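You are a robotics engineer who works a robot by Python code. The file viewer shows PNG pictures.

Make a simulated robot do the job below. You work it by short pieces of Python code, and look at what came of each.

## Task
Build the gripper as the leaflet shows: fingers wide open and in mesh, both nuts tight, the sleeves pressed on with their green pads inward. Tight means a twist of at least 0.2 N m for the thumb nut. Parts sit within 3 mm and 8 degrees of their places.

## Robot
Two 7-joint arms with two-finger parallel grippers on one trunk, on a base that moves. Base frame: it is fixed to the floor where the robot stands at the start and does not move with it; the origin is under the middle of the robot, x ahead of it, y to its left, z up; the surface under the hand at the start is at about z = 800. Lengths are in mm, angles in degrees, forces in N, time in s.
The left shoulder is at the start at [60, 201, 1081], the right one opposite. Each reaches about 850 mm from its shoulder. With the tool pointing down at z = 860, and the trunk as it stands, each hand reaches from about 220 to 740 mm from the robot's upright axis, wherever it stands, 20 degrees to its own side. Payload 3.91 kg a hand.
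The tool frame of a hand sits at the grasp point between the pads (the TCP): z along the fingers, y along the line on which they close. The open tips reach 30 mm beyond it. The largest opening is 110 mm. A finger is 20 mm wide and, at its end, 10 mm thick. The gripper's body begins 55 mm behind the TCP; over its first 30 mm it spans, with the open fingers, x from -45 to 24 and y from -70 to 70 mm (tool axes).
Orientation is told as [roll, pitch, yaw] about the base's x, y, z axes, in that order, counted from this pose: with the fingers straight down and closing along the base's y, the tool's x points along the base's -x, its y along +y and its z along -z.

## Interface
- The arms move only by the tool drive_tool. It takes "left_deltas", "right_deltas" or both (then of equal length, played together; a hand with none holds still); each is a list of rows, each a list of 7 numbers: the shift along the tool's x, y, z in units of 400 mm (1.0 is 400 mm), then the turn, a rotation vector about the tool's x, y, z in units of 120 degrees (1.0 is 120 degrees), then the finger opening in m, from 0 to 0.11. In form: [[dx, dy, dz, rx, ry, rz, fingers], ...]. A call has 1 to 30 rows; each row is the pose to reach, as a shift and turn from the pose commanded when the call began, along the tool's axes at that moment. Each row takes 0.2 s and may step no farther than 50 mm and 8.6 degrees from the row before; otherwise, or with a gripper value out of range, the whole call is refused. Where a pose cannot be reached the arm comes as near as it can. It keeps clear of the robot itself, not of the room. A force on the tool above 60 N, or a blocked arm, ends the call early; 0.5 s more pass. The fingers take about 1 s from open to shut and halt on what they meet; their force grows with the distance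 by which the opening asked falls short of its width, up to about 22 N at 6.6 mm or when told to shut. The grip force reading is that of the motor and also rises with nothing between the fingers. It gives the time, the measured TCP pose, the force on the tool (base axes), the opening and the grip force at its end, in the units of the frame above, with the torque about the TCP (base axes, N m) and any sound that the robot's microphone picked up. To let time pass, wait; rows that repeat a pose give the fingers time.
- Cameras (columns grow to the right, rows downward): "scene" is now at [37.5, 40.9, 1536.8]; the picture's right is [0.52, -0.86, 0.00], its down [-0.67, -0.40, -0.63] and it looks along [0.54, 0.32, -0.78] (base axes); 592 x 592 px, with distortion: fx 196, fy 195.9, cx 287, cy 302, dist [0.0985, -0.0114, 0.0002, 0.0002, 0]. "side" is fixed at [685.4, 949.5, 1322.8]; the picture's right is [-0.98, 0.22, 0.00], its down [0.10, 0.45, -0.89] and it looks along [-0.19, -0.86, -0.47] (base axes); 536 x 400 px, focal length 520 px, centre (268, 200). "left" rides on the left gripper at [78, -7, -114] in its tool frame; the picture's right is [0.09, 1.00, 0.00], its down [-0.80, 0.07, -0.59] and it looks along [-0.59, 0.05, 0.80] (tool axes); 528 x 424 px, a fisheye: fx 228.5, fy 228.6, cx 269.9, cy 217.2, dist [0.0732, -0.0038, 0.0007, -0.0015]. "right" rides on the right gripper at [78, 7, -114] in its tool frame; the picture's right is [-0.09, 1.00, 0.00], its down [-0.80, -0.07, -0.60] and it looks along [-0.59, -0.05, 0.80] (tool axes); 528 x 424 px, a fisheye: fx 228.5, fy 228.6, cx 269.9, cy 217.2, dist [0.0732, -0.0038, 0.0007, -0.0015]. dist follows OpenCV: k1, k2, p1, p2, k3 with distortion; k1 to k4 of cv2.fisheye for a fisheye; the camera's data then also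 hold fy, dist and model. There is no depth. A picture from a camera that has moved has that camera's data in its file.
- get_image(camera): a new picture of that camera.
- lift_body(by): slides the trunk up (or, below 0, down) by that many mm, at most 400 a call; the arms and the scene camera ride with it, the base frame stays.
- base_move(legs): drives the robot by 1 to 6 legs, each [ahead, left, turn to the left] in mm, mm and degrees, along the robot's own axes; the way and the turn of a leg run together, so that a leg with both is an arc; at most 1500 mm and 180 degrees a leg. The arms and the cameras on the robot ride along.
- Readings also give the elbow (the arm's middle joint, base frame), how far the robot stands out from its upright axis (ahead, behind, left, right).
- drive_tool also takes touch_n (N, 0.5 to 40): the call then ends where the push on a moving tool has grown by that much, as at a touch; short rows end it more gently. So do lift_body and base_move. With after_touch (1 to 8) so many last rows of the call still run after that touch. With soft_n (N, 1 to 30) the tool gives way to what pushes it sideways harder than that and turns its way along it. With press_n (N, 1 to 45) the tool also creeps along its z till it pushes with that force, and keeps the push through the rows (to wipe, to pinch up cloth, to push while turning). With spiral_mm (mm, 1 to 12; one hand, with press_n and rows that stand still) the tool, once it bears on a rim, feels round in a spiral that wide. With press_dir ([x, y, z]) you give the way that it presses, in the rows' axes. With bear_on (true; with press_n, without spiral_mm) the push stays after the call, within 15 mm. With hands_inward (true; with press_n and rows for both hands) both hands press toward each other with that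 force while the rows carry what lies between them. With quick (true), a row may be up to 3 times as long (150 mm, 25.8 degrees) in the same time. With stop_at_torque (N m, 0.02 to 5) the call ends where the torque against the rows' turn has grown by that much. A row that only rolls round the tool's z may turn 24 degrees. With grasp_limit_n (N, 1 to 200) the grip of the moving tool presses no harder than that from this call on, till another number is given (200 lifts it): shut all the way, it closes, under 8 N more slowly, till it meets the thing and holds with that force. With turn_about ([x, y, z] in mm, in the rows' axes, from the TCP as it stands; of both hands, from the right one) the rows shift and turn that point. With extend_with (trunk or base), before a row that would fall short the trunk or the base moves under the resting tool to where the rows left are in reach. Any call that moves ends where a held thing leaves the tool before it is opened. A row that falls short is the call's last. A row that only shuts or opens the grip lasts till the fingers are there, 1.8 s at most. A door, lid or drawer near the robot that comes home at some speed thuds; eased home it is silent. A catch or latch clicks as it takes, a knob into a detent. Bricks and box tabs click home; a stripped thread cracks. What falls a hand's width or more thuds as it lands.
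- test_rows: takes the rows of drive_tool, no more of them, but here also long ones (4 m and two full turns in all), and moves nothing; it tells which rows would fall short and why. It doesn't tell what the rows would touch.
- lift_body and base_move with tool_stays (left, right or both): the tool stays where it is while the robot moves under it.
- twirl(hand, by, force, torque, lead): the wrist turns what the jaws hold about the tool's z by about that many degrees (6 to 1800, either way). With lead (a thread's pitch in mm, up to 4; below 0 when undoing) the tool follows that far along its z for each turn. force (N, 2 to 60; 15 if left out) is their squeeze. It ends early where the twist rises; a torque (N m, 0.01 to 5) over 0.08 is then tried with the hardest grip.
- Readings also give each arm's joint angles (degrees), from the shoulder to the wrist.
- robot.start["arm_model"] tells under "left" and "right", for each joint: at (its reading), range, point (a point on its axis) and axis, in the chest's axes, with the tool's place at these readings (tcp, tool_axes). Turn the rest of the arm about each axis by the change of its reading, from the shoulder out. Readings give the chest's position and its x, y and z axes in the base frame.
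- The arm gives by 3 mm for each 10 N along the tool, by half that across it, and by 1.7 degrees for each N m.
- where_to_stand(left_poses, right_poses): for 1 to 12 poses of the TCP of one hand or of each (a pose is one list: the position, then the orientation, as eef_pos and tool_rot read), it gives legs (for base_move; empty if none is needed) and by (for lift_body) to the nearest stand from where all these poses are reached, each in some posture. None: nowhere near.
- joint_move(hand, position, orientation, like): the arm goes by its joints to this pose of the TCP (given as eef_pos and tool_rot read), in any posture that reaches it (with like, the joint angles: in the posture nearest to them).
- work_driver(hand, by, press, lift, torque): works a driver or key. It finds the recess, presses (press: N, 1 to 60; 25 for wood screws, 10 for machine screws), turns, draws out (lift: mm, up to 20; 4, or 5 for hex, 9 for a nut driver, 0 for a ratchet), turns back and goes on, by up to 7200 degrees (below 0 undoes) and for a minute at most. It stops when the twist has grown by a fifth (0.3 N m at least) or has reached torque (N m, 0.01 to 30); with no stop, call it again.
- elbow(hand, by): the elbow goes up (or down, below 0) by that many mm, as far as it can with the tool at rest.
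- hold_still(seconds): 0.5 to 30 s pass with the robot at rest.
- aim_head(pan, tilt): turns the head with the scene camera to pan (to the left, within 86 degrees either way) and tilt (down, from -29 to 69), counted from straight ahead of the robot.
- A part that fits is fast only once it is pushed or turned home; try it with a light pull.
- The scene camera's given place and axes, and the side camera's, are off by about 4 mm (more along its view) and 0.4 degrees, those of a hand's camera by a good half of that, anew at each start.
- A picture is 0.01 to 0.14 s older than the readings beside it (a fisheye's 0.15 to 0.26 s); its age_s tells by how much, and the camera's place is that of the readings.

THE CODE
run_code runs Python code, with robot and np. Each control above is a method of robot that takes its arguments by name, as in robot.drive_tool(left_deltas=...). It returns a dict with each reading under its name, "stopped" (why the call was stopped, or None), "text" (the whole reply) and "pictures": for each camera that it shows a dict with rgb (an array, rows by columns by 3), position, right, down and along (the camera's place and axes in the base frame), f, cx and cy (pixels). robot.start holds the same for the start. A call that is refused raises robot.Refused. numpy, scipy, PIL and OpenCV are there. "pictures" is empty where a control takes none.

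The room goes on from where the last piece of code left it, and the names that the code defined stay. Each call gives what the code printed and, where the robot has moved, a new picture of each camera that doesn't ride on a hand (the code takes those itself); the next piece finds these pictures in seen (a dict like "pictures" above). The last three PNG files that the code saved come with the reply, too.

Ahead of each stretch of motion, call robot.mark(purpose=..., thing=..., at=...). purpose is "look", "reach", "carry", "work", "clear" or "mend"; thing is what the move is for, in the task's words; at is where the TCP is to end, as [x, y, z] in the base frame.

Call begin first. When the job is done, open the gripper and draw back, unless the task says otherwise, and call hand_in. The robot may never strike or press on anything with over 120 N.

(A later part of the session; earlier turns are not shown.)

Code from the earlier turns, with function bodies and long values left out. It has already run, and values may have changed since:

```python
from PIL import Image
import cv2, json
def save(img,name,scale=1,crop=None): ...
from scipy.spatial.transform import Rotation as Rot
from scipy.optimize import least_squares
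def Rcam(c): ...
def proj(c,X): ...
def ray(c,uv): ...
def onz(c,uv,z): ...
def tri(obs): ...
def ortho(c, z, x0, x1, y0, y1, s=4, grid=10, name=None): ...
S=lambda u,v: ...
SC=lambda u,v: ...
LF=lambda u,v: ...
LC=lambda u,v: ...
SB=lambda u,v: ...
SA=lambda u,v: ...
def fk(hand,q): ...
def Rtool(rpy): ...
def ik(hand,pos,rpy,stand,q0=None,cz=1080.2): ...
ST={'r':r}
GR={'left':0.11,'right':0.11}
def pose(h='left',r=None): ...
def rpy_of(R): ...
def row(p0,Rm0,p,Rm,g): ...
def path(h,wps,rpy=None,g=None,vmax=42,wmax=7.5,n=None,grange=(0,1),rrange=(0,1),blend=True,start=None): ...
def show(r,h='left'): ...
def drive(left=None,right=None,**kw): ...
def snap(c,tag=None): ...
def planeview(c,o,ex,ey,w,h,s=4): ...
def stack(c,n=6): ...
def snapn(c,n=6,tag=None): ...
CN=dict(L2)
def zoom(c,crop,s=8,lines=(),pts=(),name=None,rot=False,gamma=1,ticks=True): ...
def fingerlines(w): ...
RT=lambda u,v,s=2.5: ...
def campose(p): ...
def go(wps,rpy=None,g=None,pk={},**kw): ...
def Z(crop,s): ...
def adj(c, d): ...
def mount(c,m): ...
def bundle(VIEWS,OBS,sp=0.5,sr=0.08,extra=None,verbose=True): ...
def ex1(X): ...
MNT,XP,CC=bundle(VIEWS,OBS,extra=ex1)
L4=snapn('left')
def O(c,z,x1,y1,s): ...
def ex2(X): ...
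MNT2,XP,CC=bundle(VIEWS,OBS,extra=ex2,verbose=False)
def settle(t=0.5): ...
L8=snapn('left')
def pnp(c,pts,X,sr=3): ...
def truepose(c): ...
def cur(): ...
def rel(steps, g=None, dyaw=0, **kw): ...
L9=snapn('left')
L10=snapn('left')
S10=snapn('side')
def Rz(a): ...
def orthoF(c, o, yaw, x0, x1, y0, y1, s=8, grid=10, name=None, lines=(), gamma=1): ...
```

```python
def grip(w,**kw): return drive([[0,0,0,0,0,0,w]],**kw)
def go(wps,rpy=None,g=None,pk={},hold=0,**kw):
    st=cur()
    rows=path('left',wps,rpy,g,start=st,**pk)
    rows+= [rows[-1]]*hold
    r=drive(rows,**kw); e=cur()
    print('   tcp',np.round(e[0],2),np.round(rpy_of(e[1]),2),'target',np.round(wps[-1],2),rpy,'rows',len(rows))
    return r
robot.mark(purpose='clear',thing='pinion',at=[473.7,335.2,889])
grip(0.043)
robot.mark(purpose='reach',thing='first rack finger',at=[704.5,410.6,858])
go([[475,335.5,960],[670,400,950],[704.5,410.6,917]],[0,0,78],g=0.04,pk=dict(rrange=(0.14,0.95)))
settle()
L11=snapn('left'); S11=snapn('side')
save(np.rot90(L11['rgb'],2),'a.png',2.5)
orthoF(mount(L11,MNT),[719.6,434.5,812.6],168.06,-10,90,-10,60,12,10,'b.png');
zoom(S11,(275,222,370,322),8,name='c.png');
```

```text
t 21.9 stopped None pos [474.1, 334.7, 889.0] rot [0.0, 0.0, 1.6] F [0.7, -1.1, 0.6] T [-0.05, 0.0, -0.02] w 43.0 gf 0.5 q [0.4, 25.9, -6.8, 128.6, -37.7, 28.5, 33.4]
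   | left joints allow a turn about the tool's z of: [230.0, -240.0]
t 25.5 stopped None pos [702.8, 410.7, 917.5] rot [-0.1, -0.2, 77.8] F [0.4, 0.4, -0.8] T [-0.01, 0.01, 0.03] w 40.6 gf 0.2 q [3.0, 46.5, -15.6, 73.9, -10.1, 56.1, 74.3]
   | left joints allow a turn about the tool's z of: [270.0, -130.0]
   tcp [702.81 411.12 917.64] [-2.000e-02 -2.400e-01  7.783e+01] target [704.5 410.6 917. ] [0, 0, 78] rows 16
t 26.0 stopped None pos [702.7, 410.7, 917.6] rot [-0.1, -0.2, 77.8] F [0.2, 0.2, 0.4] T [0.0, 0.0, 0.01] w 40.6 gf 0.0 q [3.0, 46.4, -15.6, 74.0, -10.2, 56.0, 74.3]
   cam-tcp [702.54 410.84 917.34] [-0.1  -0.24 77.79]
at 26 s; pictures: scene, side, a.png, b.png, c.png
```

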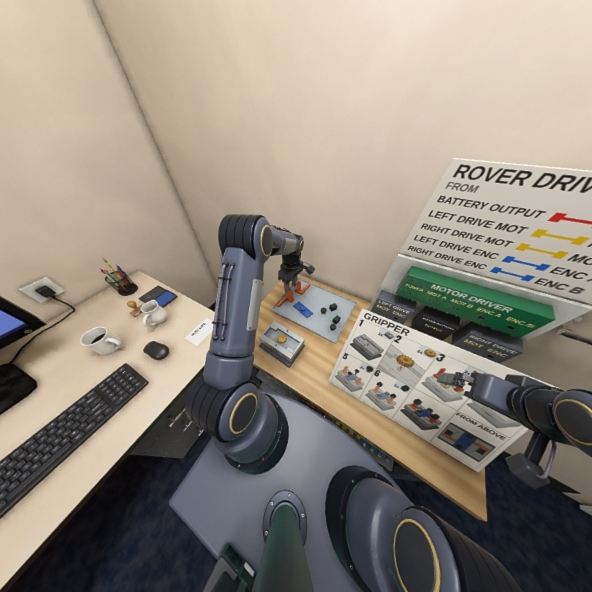

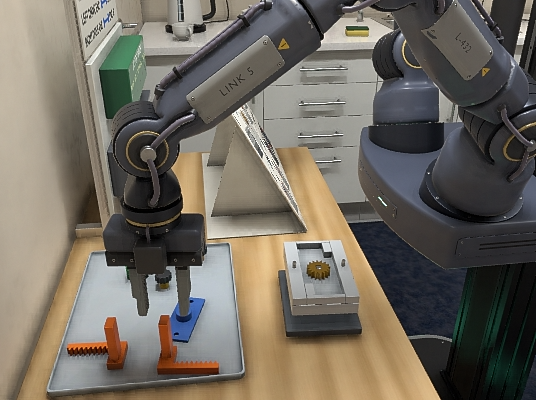

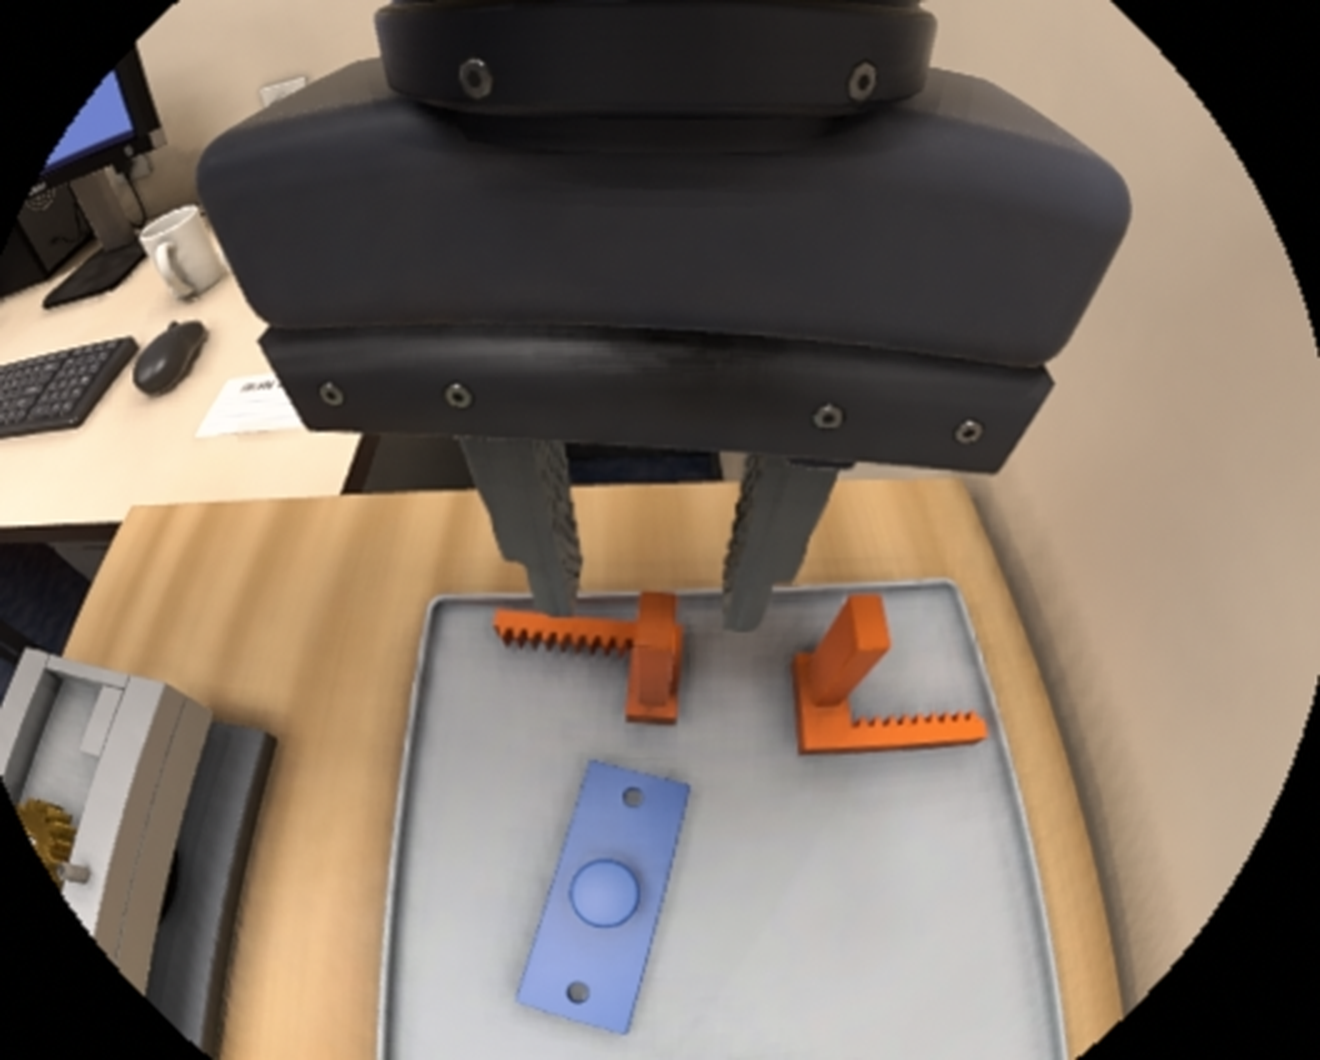

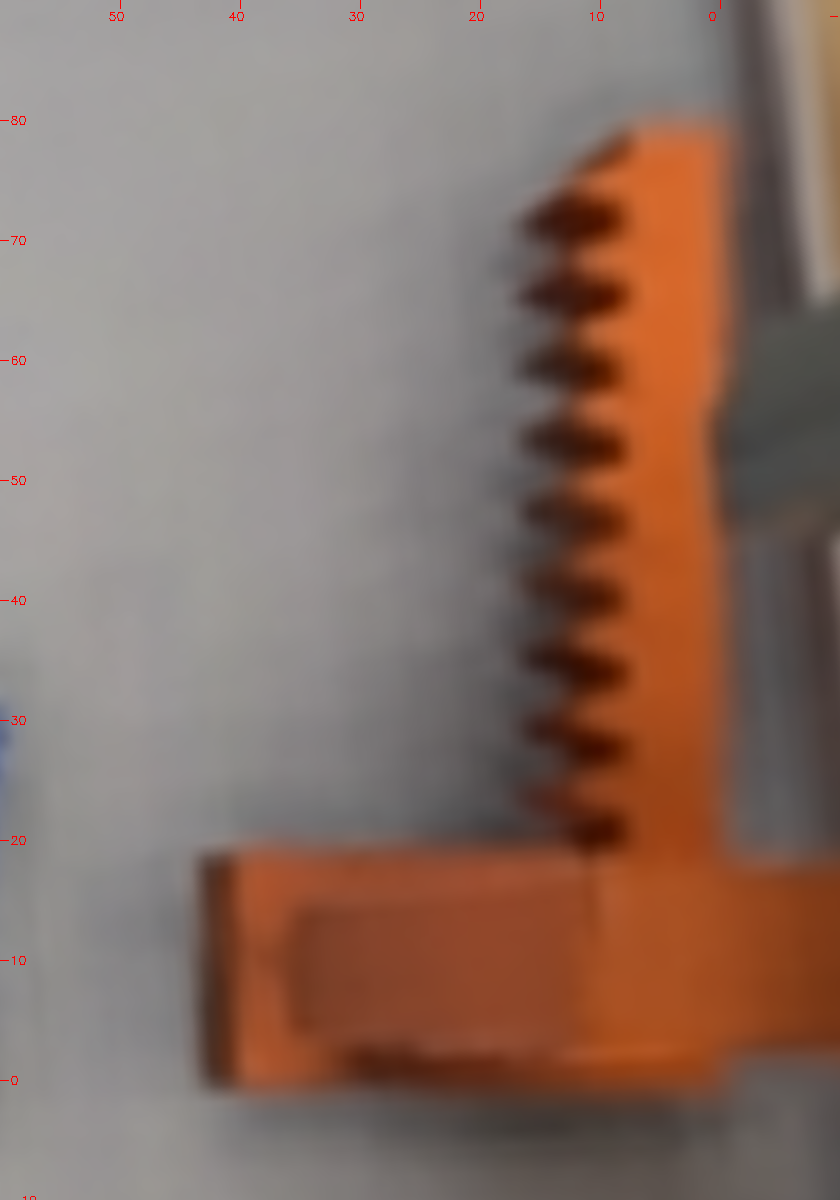

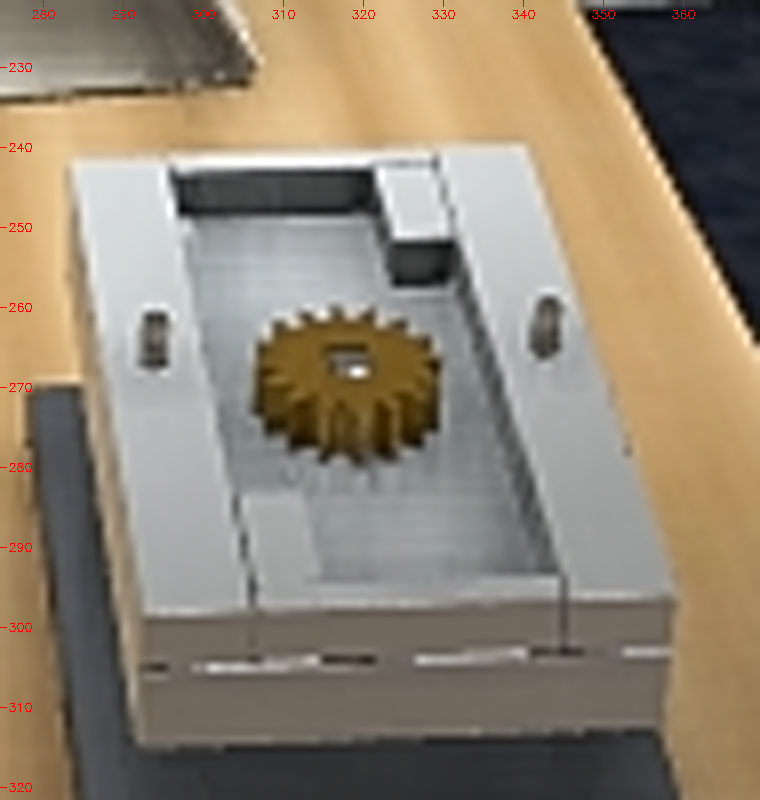

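```python
st=cur()
rows=path('left',[[705.2,410.6,903],[705.3,410.6,858]],[0,0,77.6],g=0.032,start=st,vmax=18)
rows.append(rows[-1]); rows.append(rows[-1][:6]+[0.0])
r=drive(rows); print(cur()[0],rpy_of(cur()[1]))
L12=snapn('left'); L12['cur']=cur()
save(np.rot90(L12['rgb'],2),'a.png',2.5)
orthoF(mount(L12,MNT),[719.6,434.5,812.6],168.06,-10,90,-10,60,12,10,'b.png');
```

```text
t 28.3 stopped None pos [706.5, 411.0, 857.9] rot [-0.2, 0.2, 77.8] F [-1.1, -0.5, 0.5] T [0.03, 0.07, 0.01] w 11.1 gf 21.9 q [5.8, 52.9, -15.2, 73.1, -9.2, 50.0, 73.4]
   | left joints allow a turn about the tool's z of: [270.0, -130.0]
[706.54039894 411.41173993 858.15989399] [-0.09849379  0.16644923 77.83081722]
at 28 s; pictures: scene, side, a.png, b.png
```

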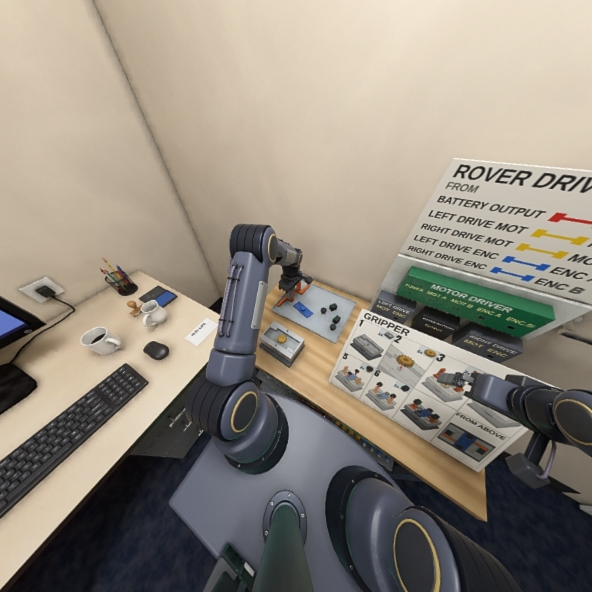

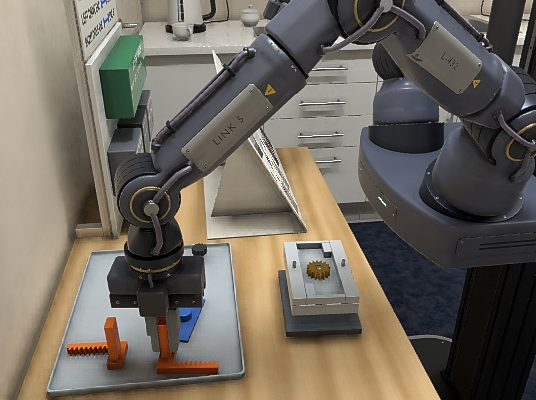

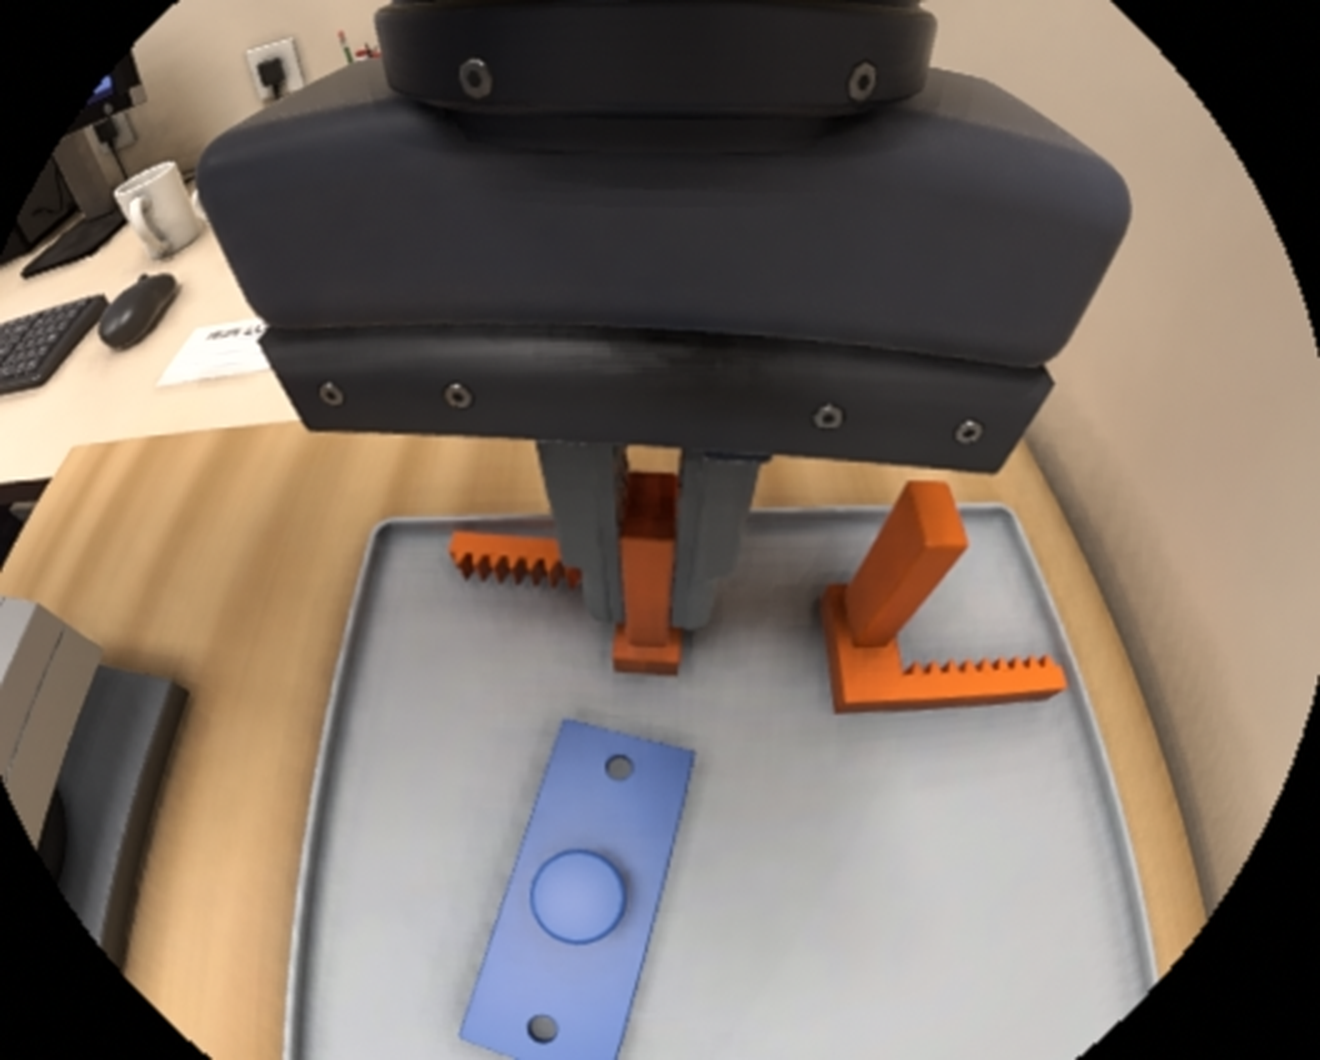

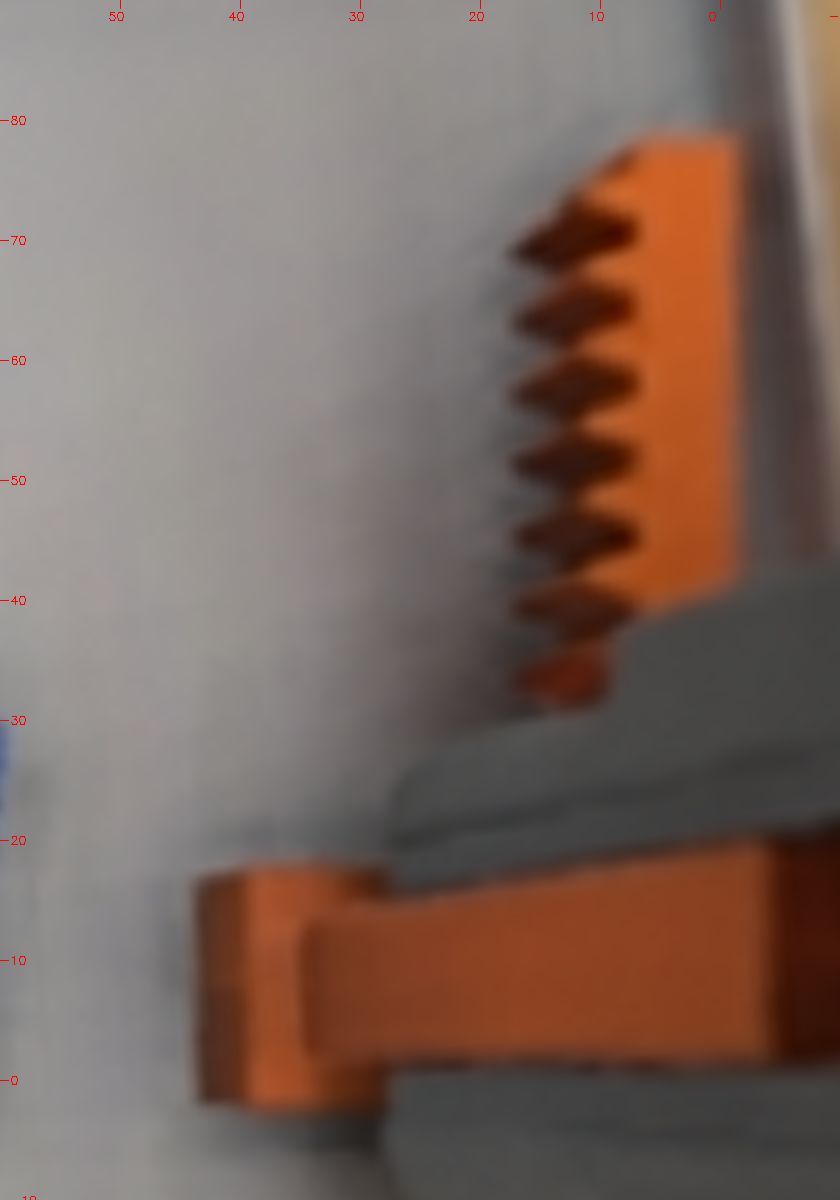

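```python
from scipy.ndimage import map_coordinates, gaussian_filter
CT=adj(CN,MNT)     # hand camera in the tool frame
def tcam(p): return dict(CT,rgb=p['rgb'])
def T4(R,t): M=np.eye(4); M[:3,:3]=R; M[:3,3]=t; return M
def ap(T,X): return np.asarray(X,float)@T[:3,:3].T+T[:3,3]
def dT(d): return T4(Rot.from_rotvec(np.radians(d[3:])).as_matrix(),d[:3])
def toolT(p):
    a,Ra=campose(p); b,Rb=p['tcp'],p['Rt']
    return T4(Ra@Rot.from_rotvec(Rot.from_matrix(Ra.T@Rb).as_rotvec()/2).as_matrix(),(a+b)/2)
def samples(segs,step=2.0,trim=1.5):
    Xs=[];Ds=[];ids=[]
    for i,(a,b) in enumerate(segs):
        a=np.array(a,float);b=np.array(b,float);L=np.linalg.norm(b-a);d=(b-a)/L
        for t in np.linspace(trim,L-trim,max(2,int((L-2*trim)/step)+1)): Xs.append(a+d*t);Ds.append(d);ids.append(i)
    return np.array(Xs),np.array(Ds),np.array(ids)
def findedges(c,T,X,D,rng,mask=None,thr=4):
    img=c['rgb'].astype(float)
    uv=proj(c,ap(T,X)); t=proj(c,ap(T,X+0.2*D))-uv; t/=np.linalg.norm(t,axis=1)[:,None]; nrm=np.stack([-t[:,1],t[:,0]],1)
    ss=np.arange(-rng-1,rng+1.01,0.25); prof=0
    for o in(-1,0,1):
        Q=uv[:,None,:]+ss[None,:,None]*nrm[:,None,:]+o*t[:,None,:]
        prof=prof+np.stack([map_coordinates(img[...,k],[Q[...,1],Q[...,0]],order=3,mode='nearest') for k in range(3)],-1)/3
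    g=np.linalg.norm(prof[:,4:]-prof[:,:-4],axis=-1); s2=ss[2:-2]
    k=g.argmax(1); ok=(k>0)&(k<len(s2)-1); kk=np.clip(k,1,len(s2)-2); ii=np.arange(len(k))
    a,b,cc=g[ii,kk-1],g[ii,kk],g[ii,kk+1]; off=s2[kk]+0.25*np.clip((a-cc)/(2*(a-2*b+cc)-1e-9),-1,1)
    ok&=b>thr; ok&=(uv[:,0]>3)&(uv[:,0]<524)&(uv[:,1]>3)&(uv[:,1]<420)
    if mask is not None:
        ok&=~mask[np.clip(np.round(uv[:,1]).astype(int),0,423),np.clip(np.round(uv[:,0]).astype(int),0,527)]
    return uv+off[:,None]*nrm,nrm,ok
def efit(c,T0,segs,mask=None,sig=(2,2,0.7,0.12,0.12,1),rngs=(5,3,2,1.5),step=2.0,verbose=True,thr=4):
    X,D,ids=samples(segs,step); d=np.zeros(6); sig=np.array(sig,float)
    for rng in rngs:
        E,N,ok=findedges(c,T0@dT(d),X,D,rng,mask,thr)
        def f(d): return np.r_[((proj(c,ap(T0@dT(d),X[ok]))-E[ok])*N[ok]).sum(1)/0.5,d/sig]
        d=least_squares(f,d,loss='soft_l1',f_scale=1).x
    T=T0@dT(d); res=((proj(c,ap(T,X))-E)*N).sum(1)
    if verbose: print('efit d',np.round(d,2),'n',ok.sum(),'mad',np.round(np.median(np.abs(res[ok])),2),'per seg',[ (int((ok&(ids==i)).sum()),round(float(np.median(res[ok&(ids==i)])),2)) if (ok&(ids==i)).any() else None for i in range(len(segs))])
    return T
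def hsegs(a=47.5,b=73.7,c=27.55,d=67.7,e=14.2,f=40.7):
    s=[((a,-b),(a,b)),((a,b),(-a,b)),((-a,b),(-a,-b)),((-a,-b),(a,-b)),
       ((c,-d),(c,f)),((-c,d),(-c,-f)),((-e,-d),(c,-d)),((e,d),(-c,d)),((e,f),(e,d)),((-e,-f),(-e,-d)),((-c,-f),(-e,-f)),((c,f),(e,f))]
    return [((p[0],p[1],0),(q[0],q[1],0)) for p,q in s]
HS=hsegs()
def handmask(w,extra=()):
    m=np.zeros((424,528),np.uint8)
    def box(x0,x1,y0,y1,z0,z1):
        G=np.array([(x,y,z) for x in(x0,x1) for y in(y0,y1) for z in np.linspace(z0,z1,5)])
        cv2.fillConvexPoly(m,cv2.convexHull(np.round(proj(CT,G)).astype(np.int32)),1)
    for sg in(-1,1):
        box(-10,10,sg*w/2,sg*(w/2+10),-55,30); box(-10,10,sg*w/2,sg*(w/2+17),-55,3)
    cv2.fillConvexPoly(m,np.array([(126,232),(404,250),(440,423),(90,423)],np.int32),1)
    for G in extra: cv2.fillConvexPoly(m,cv2.convexHull(np.round(proj(CT,np.array(G))).astype(np.int32)),1)
    return cv2.dilate(m,np.ones((7,7),np.uint8))>0
def colmask(p):
    h=cv2.cvtColor(p['rgb'],cv2.COLOR_RGB2HSV); return cv2.dilate((h[...,1]>165).astype(np.uint8),np.ones((5,5),np.uint8))>0
TH=T4(Rz(-9.2),[473.7,335.0,866.8])
def hfit(p,mask=None,segs=None,verbose=True,**kw):
    Tt=toolT(p); m=handmask(p['w'])|colmask(p)
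    if mask is not None: m=m|mask
    T=efit(tcam(p),np.linalg.inv(Tt)@TH,segs or HS,m,verbose=verbose,**kw)
    B=Tt@T
    if verbose: print('  housing in base',np.round(B[:3,3],2),np.round(Rot.from_matrix(B[:3,:3]).as_euler('xyz',degrees=True),2))
    return T
for p in (L8,L9,L10): hfit(p)
```

```text
efit d [-0.07  0.   -0.21  0.1   0.    0.11] n 317 mad 0.2 per seg [(21, 0.2), (36, -0.02), (73, 0.21), (47, 0.03), (27, -0.23), (53, -0.21), (20, -0.29), (20, -0.06), (1, -0.26), (13, -0.55), (6, -0.08), None]
  housing in base [473.63 335.02 866.59] [ 0.1   0.   -9.09]
efit d [-0.53  0.59 -1.05  0.12 -0.03  0.09] n 319 mad 0.21 per seg [(21, 0.2), (36, -0.01), (73, 0.23), (47, 0.01), (29, -0.22), (53, -0.25), (20, -0.32), (20, -0.08), (1, 0.01), (13, -0.65), (6, -0.09), None]
  housing in base [473.27 335.67 865.75] [ 0.12 -0.03 -9.11]
efit d [ 0.2   0.15  0.36  0.12 -0.09  0.15] n 309 mad 0.18 per seg [(11, 0.04), (37, 0.03), (73, 0.2), (47, 0.06), (27, -0.16), (53, -0.18), (20, -0.32), (20, -0.13), (2, -0.15), (13, -0.65), (6, -0.06), None]
  housing in base [473.92 335.12 867.16] [ 0.12 -0.09 -9.05]
at 28 s; pictures: none, as the robot has not moved
```

```python
TH=T4(Rz(-9.1),[473.6,335.25,866.5])
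RL,RFa,RFb,RT_=81.0,20.3,40.8,10.2
def rack_outline():
    pts=[(0,0),(RL,0),(RL,8)]
    for k in range(8,-1,-1):
        c=25.4+6.36*k; pts+=[(c+2.2,8),(c+.4,12.7),(c-.4,12.7),(c-2.2,8)]
    pts+=[(RFa,8),(RFa,RFb),(0,RFb),(0,0)]
    return np.array([(a,b,0) for a,b in pts])
RO=rack_outline()
RS1=[((46,0,0),(RL,0,0)),((RL,0,0),(RL,8,0)),((0,RFb,0),(RFa,RFb,0)),((0,RFb,-RT_),(RFa,RFb,-RT_)),((0,31,0),(0,RFb,0)),((RFa,31,0),(RFa,RFb,0)),((0,RFb,0),(0,RFb,-RT_)),((RFa,RFb,0),(RFa,RFb,-RT_))]
Tt=toolT(L12); Tc=T4(campose(L12)[1],campose(L12)[0])
o=np.array([719.6,434.5,812.6])+Rz(168.06)@np.array([-2.4,-1.3,0])
T0=np.linalg.inv(Tc)@T4(Rz(167.55),o)
print(np.round(T0,3))
TR1=efit(tcam(L12),T0,RS1,None,sig=(1,1,0.4,0.15,0.15,1),rngs=(2,1.5),step=1.0)
print(np.round(TR1,3))
zoom(tcam(L12),(235,140,360,225),10,[ap(TR1,RO),ap(TR1,RO+[0,0,-RT_])[-3:-1]],name='a.png',rot=True,ticks=False)
GOAL_R=TH@T4(Rz(90),[27.15,-67.0,-0.3])     # right finger: rack along the far wall
GOAL_L=TH@T4(Rz(-90),[-27.15,67.0,-0.3])
G=GOAL_R@np.linalg.inv(TR1); print(np.round(G[:3,3],2),np.round(rpy_of(G[:3,:3]),2))
```

```text
[[-5.0000e-03  1.0000e+00  2.0000e-03 -2.6322e+01]
 [ 1.0000e+00  5.0000e-03  0.0000e+00 -1.0358e+01]
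 [ 0.0000e+00  2.0000e-03 -1.0000e+00  4.5758e+01]
 [ 0.0000e+00  0.0000e+00  0.0000e+00  1.0000e+00]]
efit d [-0.14  0.09 -0.13  0.06  0.02  0.21] n 105 mad 0.17 per seg [(33, -0.08), (6, 0.09), (18, -0.17), (18, 0.34), (7, -0.18), (7, 0.03), (8, -0.18), (8, 0.33)]
[[-2.0000e-03  1.0000e+00  1.0000e-03 -2.6233e+01]
 [ 1.0000e+00  2.0000e-03  0.0000e+00 -1.0500e+01]
 [ 0.0000e+00  1.0000e-03 -1.0000e+00  4.5885e+01]
 [ 0.0000e+00  0.0000e+00  0.0000e+00  1.0000e+00]]
[465.6  279.24 912.12] [ 0.02  0.08 -8.99]
at 28 s; pictures: a.png
```

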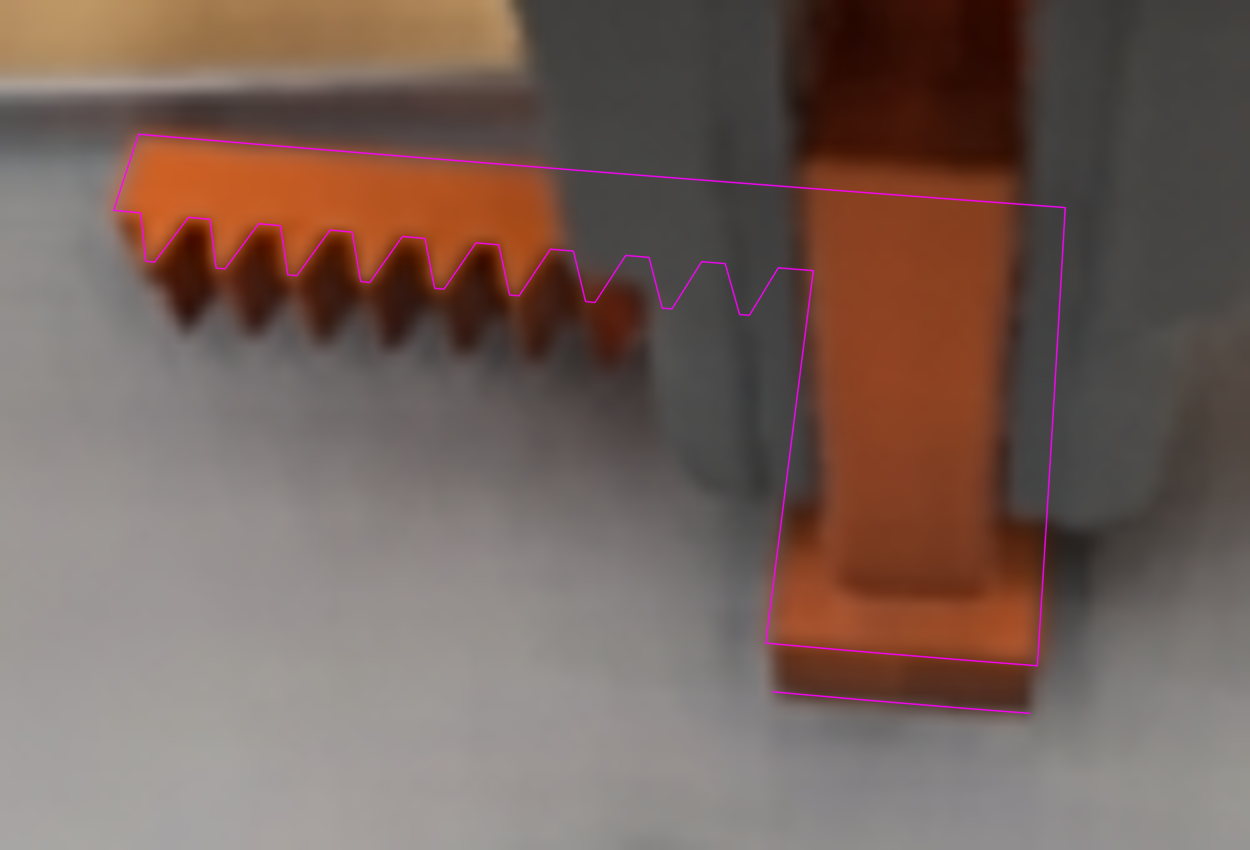

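```python
robot.mark(purpose='carry',thing='first rack finger',at=[465.6,279.4,912])
go([[704,409,962],[474,284,962],[465.6,279.4,927]],[0,0,-9.0],pk=dict(rrange=(0.13,0.88)))
settle()
L13=snapn('left')
def rackcheck(p,TRk,goal,segs,name='a.png',crop=(150,110,400,235),s=6):
    TRn=efit(tcam(p),TRk,segs,None,sig=(0.5,0.5,0.2,0.1,0.1,0.4),rngs=(1.5,),step=1.0)
    m=np.zeros((424,528),np.uint8)
    for G in ([(a,b,z) for a in(0,RL) for b in(0,13) for z in(0,-RT_)],[(a,b,z) for a in(0,RFa) for b in(0,RFb) for z in(0,-RT_)]):
        cv2.fillConvexPoly(m,cv2.convexHull(np.round(proj(CT,ap(TRk,G))).astype(np.int32)),1)
    Th=hfit(p,cv2.dilate(m,np.ones((7,7),np.uint8))>0)
    Gh=np.linalg.inv(TH)@goal
    for nm,T in (('as picked',TRk),('refit',TRn)):
        A=np.linalg.inv(Th)@T     # rack in housing frame
        print(nm,'rack origin in H',np.round(A[:3,3],2),'tip',np.round(ap(A,[66.8,0,0]),2),'goal',np.round(Gh[:3,3],2),np.round(ap(Gh,[66.8,0,0]),2),'rot err',np.round(np.degrees(Rot.from_matrix(A[:3,:3]@Gh[:3,:3].T).as_rotvec()),2))
    zoom(tcam(p),crop,s,[ap(TRk,RO)]+[ap(Th,q) for q in HS],name=name,rot=True,ticks=False)
    return TRn,Th
GOAL_R=TH@T4(Rz(90),[27.15,-66.8,-0.3]); GOAL_L=TH@T4(Rz(-90),[-27.15,66.8,-0.3])
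TRn,Th=rackcheck(L13,TR1,GOAL_R,RS1,crop=(200,110,440,235))
zoom(L13,(200,110,440,235),6,name='b.png',rot=True,ticks=False);
```

```text
t 32.5 stopped None pos [461.9, 279.3, 934.4] rot [0.6, 0.3, -9.1] F [-8.7, 6.2, 19.8] T [0.17, -0.06, 0.0] w 11.6 gf 22.0 q [-7.3, 20.9, 0.8, 128.9, -34.3, 38.5, 32.0]
   | left joints allow a turn about the tool's z of: [230.0, -230.0]
   tcp [461.58 279.82 934.28] [ 0.54  0.23 -9.15] target [465.6 279.4 927. ] [0, 0, -9.0] rows 19
t 33.0 stopped None pos [462.0, 279.3, 934.5] rot [0.5, 0.3, -9.1] F [-8.4, 4.5, 19.0] T [0.14, -0.02, 0.06] w 11.2 gf 21.6 q [-7.2, 20.9, 0.8, 128.9, -34.2, 38.6, 31.9]
   cam-tcp [461.62 279.86 934.34] [ 0.47  0.25 -9.14]
efit d [-0.45  1.44  0.13  0.02 -0.04 -0.88] n 70 mad 0.32 per seg [(20, -0.14), (5, -0.04), (5, -1.97), (17, 0.26), (7, -0.3), None, (8, 0.64), (8, -0.29)]
efit d [-0.24  0.56 -0.79  0.05  0.25  0.12] n 275 mad 0.16 per seg [(27, 0.09), (47, -0.0), (73, 0.18), (24, -0.09), (5, 0.08), (53, -0.24), None, (20, -0.01), (13, -0.39), (1, 0.03), (6, -0.05), (6, 0.07)]
  housing in base [473.45 335.84 865.71] [ 0.05  0.25 -8.98]
as picked rack origin in H [ 22.96 -67.31  22.7 ] tip [23.27 -0.51 23.17] goal [ 27.15 -66.8   -0.3 ] [27.15  0.   -0.3 ] rot err [ 0.4  -0.08 -0.26]
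refit rack origin in H [ 21.52 -67.76  22.83] tip [22.85 -0.97 23.34] goal [ 27.15 -66.8   -0.3 ] [27.15  0.   -0.3 ] rot err [ 0.43 -0.06 -1.14]
at 33 s; pictures: scene, side, a.png, b.png
```

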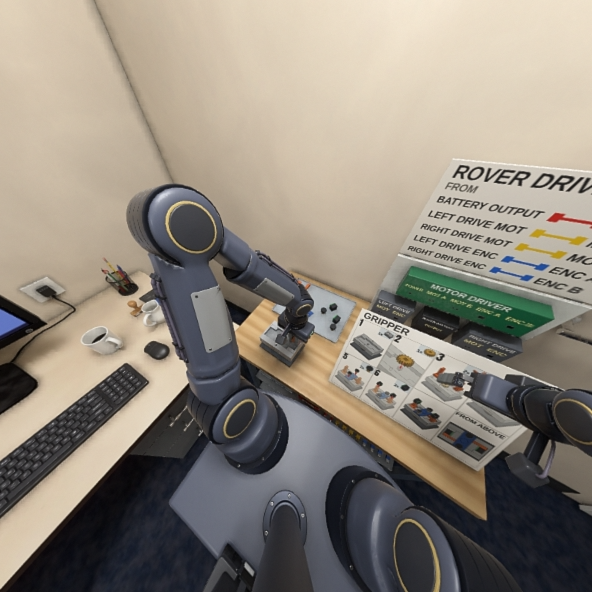

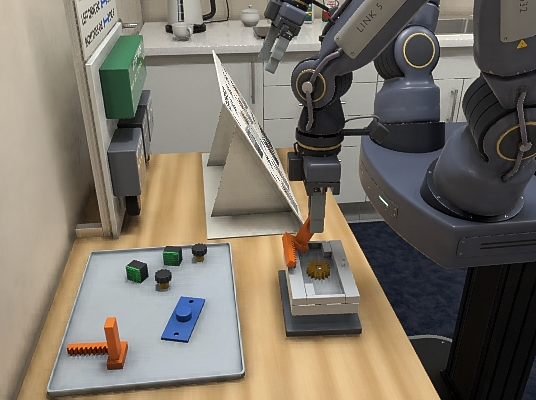

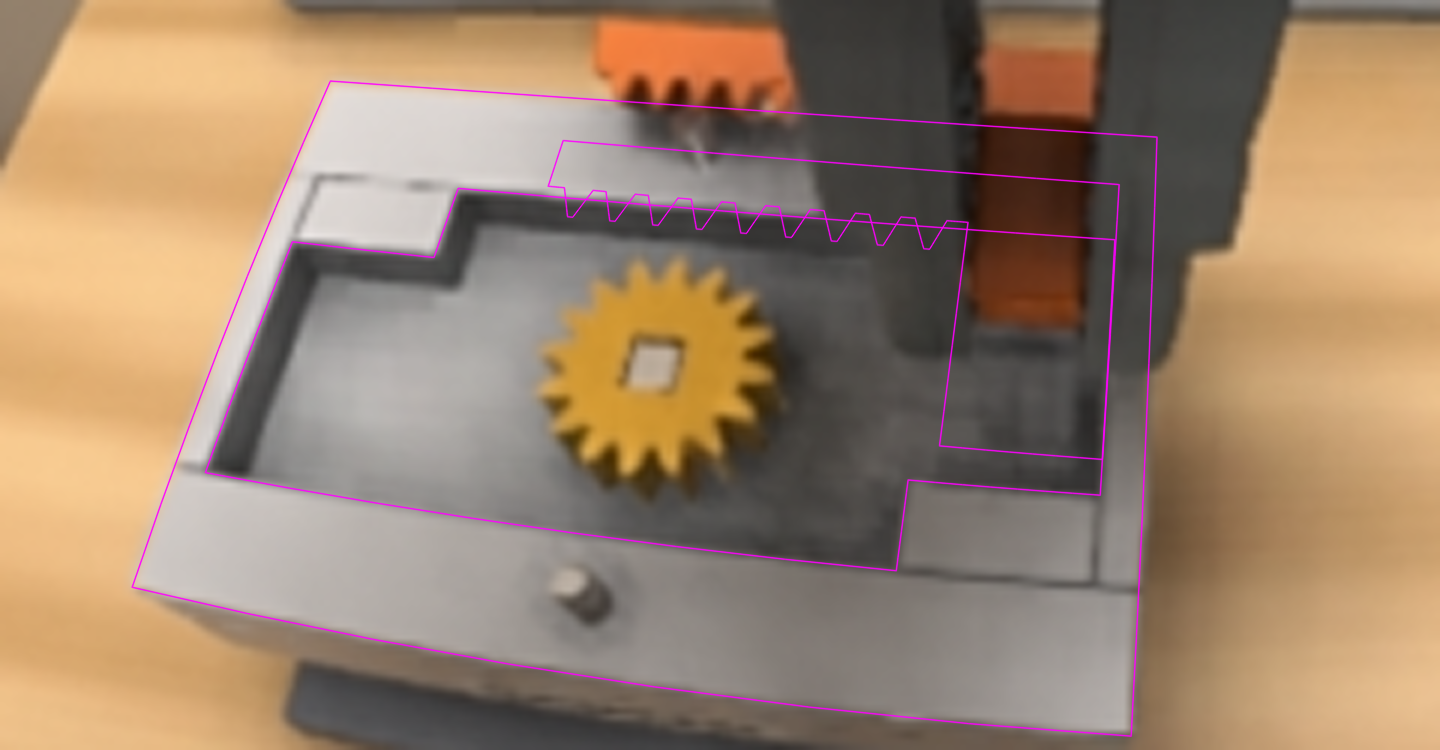

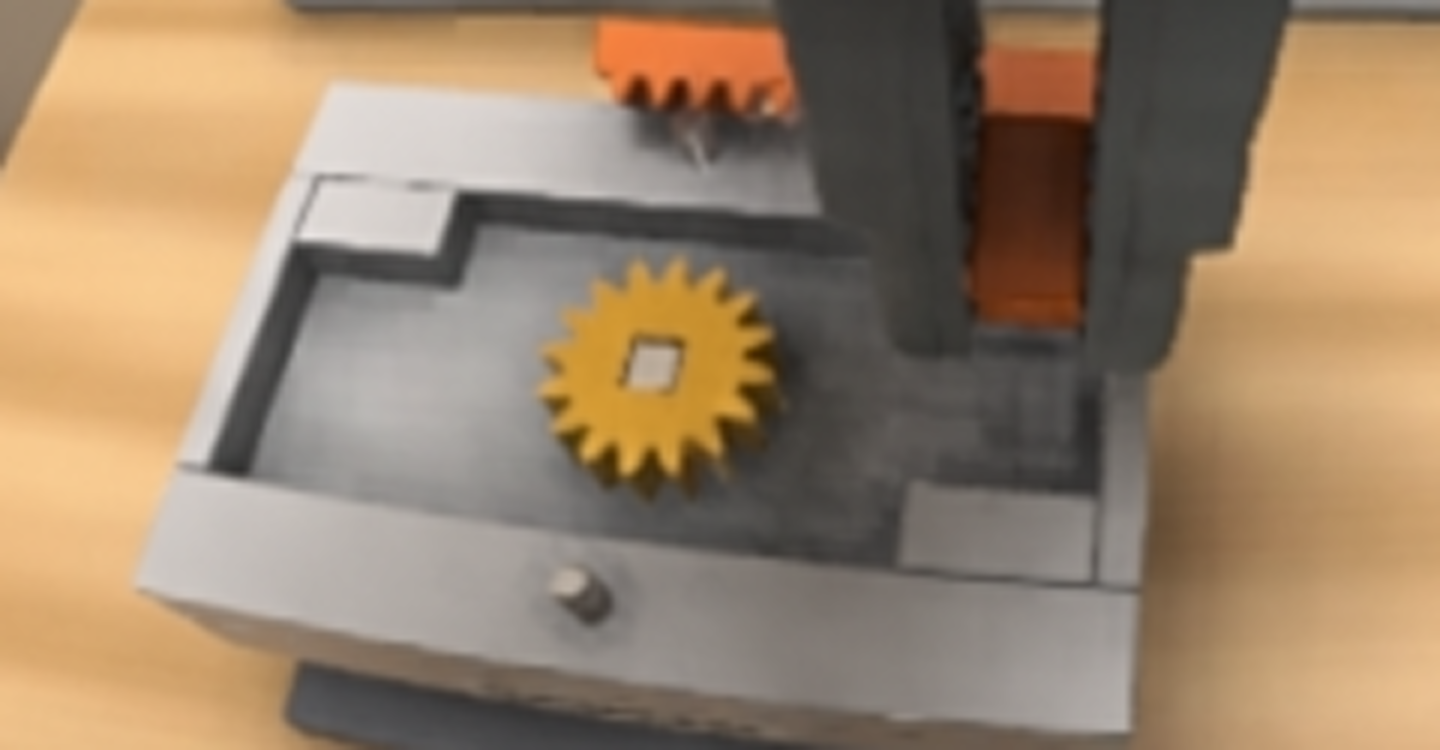

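```python
S13=snapn('side'); C13=snapn('scene')
zoom(S13,(265,170,365,300),9,name='a.png')
zoom(C13,(250,280,330,375),10,name='b.png')
zoom(L13,(200,150,330,260),10,name='c.png',rot=True,ticks=False,gamma=0.7)
print(ST['r']['text'])
for q in path('left',[[704,409,962],[474,284,962],[465.6,279.4,927]],[0,0,-9.0],start=L12['cur'],rrange=(0.13,0.88)):
    print(np.round(L12['cur'][0]+L12['cur'][1]@np.array(q[:3])*400,1),np.round(np.array(q[3:6])*120,1),q[6])
```

```text
t: 33.0
left_eef_pos: [462.0, 279.3, 934.5]
left_tool_rot: [0.5, 0.3, -9.1]
left_wrist_force: [-8.4, 4.5, 19.0]
left_mean force: [-8.33, 4.87, 19.69]
left_torque: [0.14, -0.02, 0.06]
left_gripper_width: 11.2
left_finger_force: 21.6
left_joint angles: [-7.2, 20.9, 0.8, 128.9, -34.2, 38.6, 31.9]
left_elbow: [317.0, 402.6, 1386.8]
right_eef_pos: [438.3, -143.0, 1088.3]
right_tool_rot: [0.3, -25.2, -4.9]
right_wrist_force: [0.7, -0.1, -0.8]
right_mean force: [0.0, 0.38, -0.07]
right_torque: [-0.01, 0.02, -0.04]
right_gripper_width: 109.9
right_finger_force: 0.0
right_joint angles: [-4.3, -14.4, 3.4, 129.9, -30.0, 44.6, 21.5]
right_elbow: [63.5, -194.3, 1390.5]
trunk travel left (down, up): [-526.0, 64.0]
robot x, y, heading: [113.7, 119.5, -4.6]
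stands out: [392.0, 287.0, 361.0, 386.0]
chest position: [114.5, 123.3, 1082.2]
chest axes: [[0.9969, -0.0784, 0.0007], [0.0784, 0.9969, 0.0001], [-0.0007, -0.0001, 1.0]]
head pan, tilt: [31.1, 51.2]
[706.4 411.3 864.4] [0. 0. 0.] 0.0
[706.1 411.  875.7] [0. 0. 0.] 0.0
[705.7 410.6 892.1] [0. 0. 0.] 0.0
[705.1 410.1 913.7] [-0.  -0.   1.9] 0.0
[700.6 407.4 937.3] [-0.  -0.   9.4] 0.0
[686.7 399.7 955.2] [-0.  -0.  16.8] 0.0
[666.3 388.5 961.7] [-0.1 -0.  24.2] 0.0
[644.9 376.9 962. ] [-0.1 -0.  31.7] 0.0
[623.5 365.3 962. ] [-0.1 -0.  39.1] 0.0
[602.2 353.6 962. ] [-0.1 -0.  46.6] 0.0
[580.8 342.  962. ] [-0.1 -0.  54. ] 0.0
[559.4 330.4 962. ] [-0.1 -0.  61.4] 0.0
[538.  318.8 962. ] [-0.2 -0.  68.9] 0.0
[516.6 307.2 962. ] [-0.2 -0.1 76.3] 0.0
[495.2 295.5 962. ] [-0.2 -0.1 83.7] 0.0
[477.1 285.7 957.7] [-0.2 -0.1 86.8] 0.0
[469.7 281.6 943.9] [-0.2 -0.1 86.8] 0.0
[467.  280.2 933. ] [-0.2 -0.1 86.8] 0.0
[465.6 279.4 927. ] [-0.2 -0.1 86.8] 0.0
at 33 s; pictures: a.png, b.png, c.png
```

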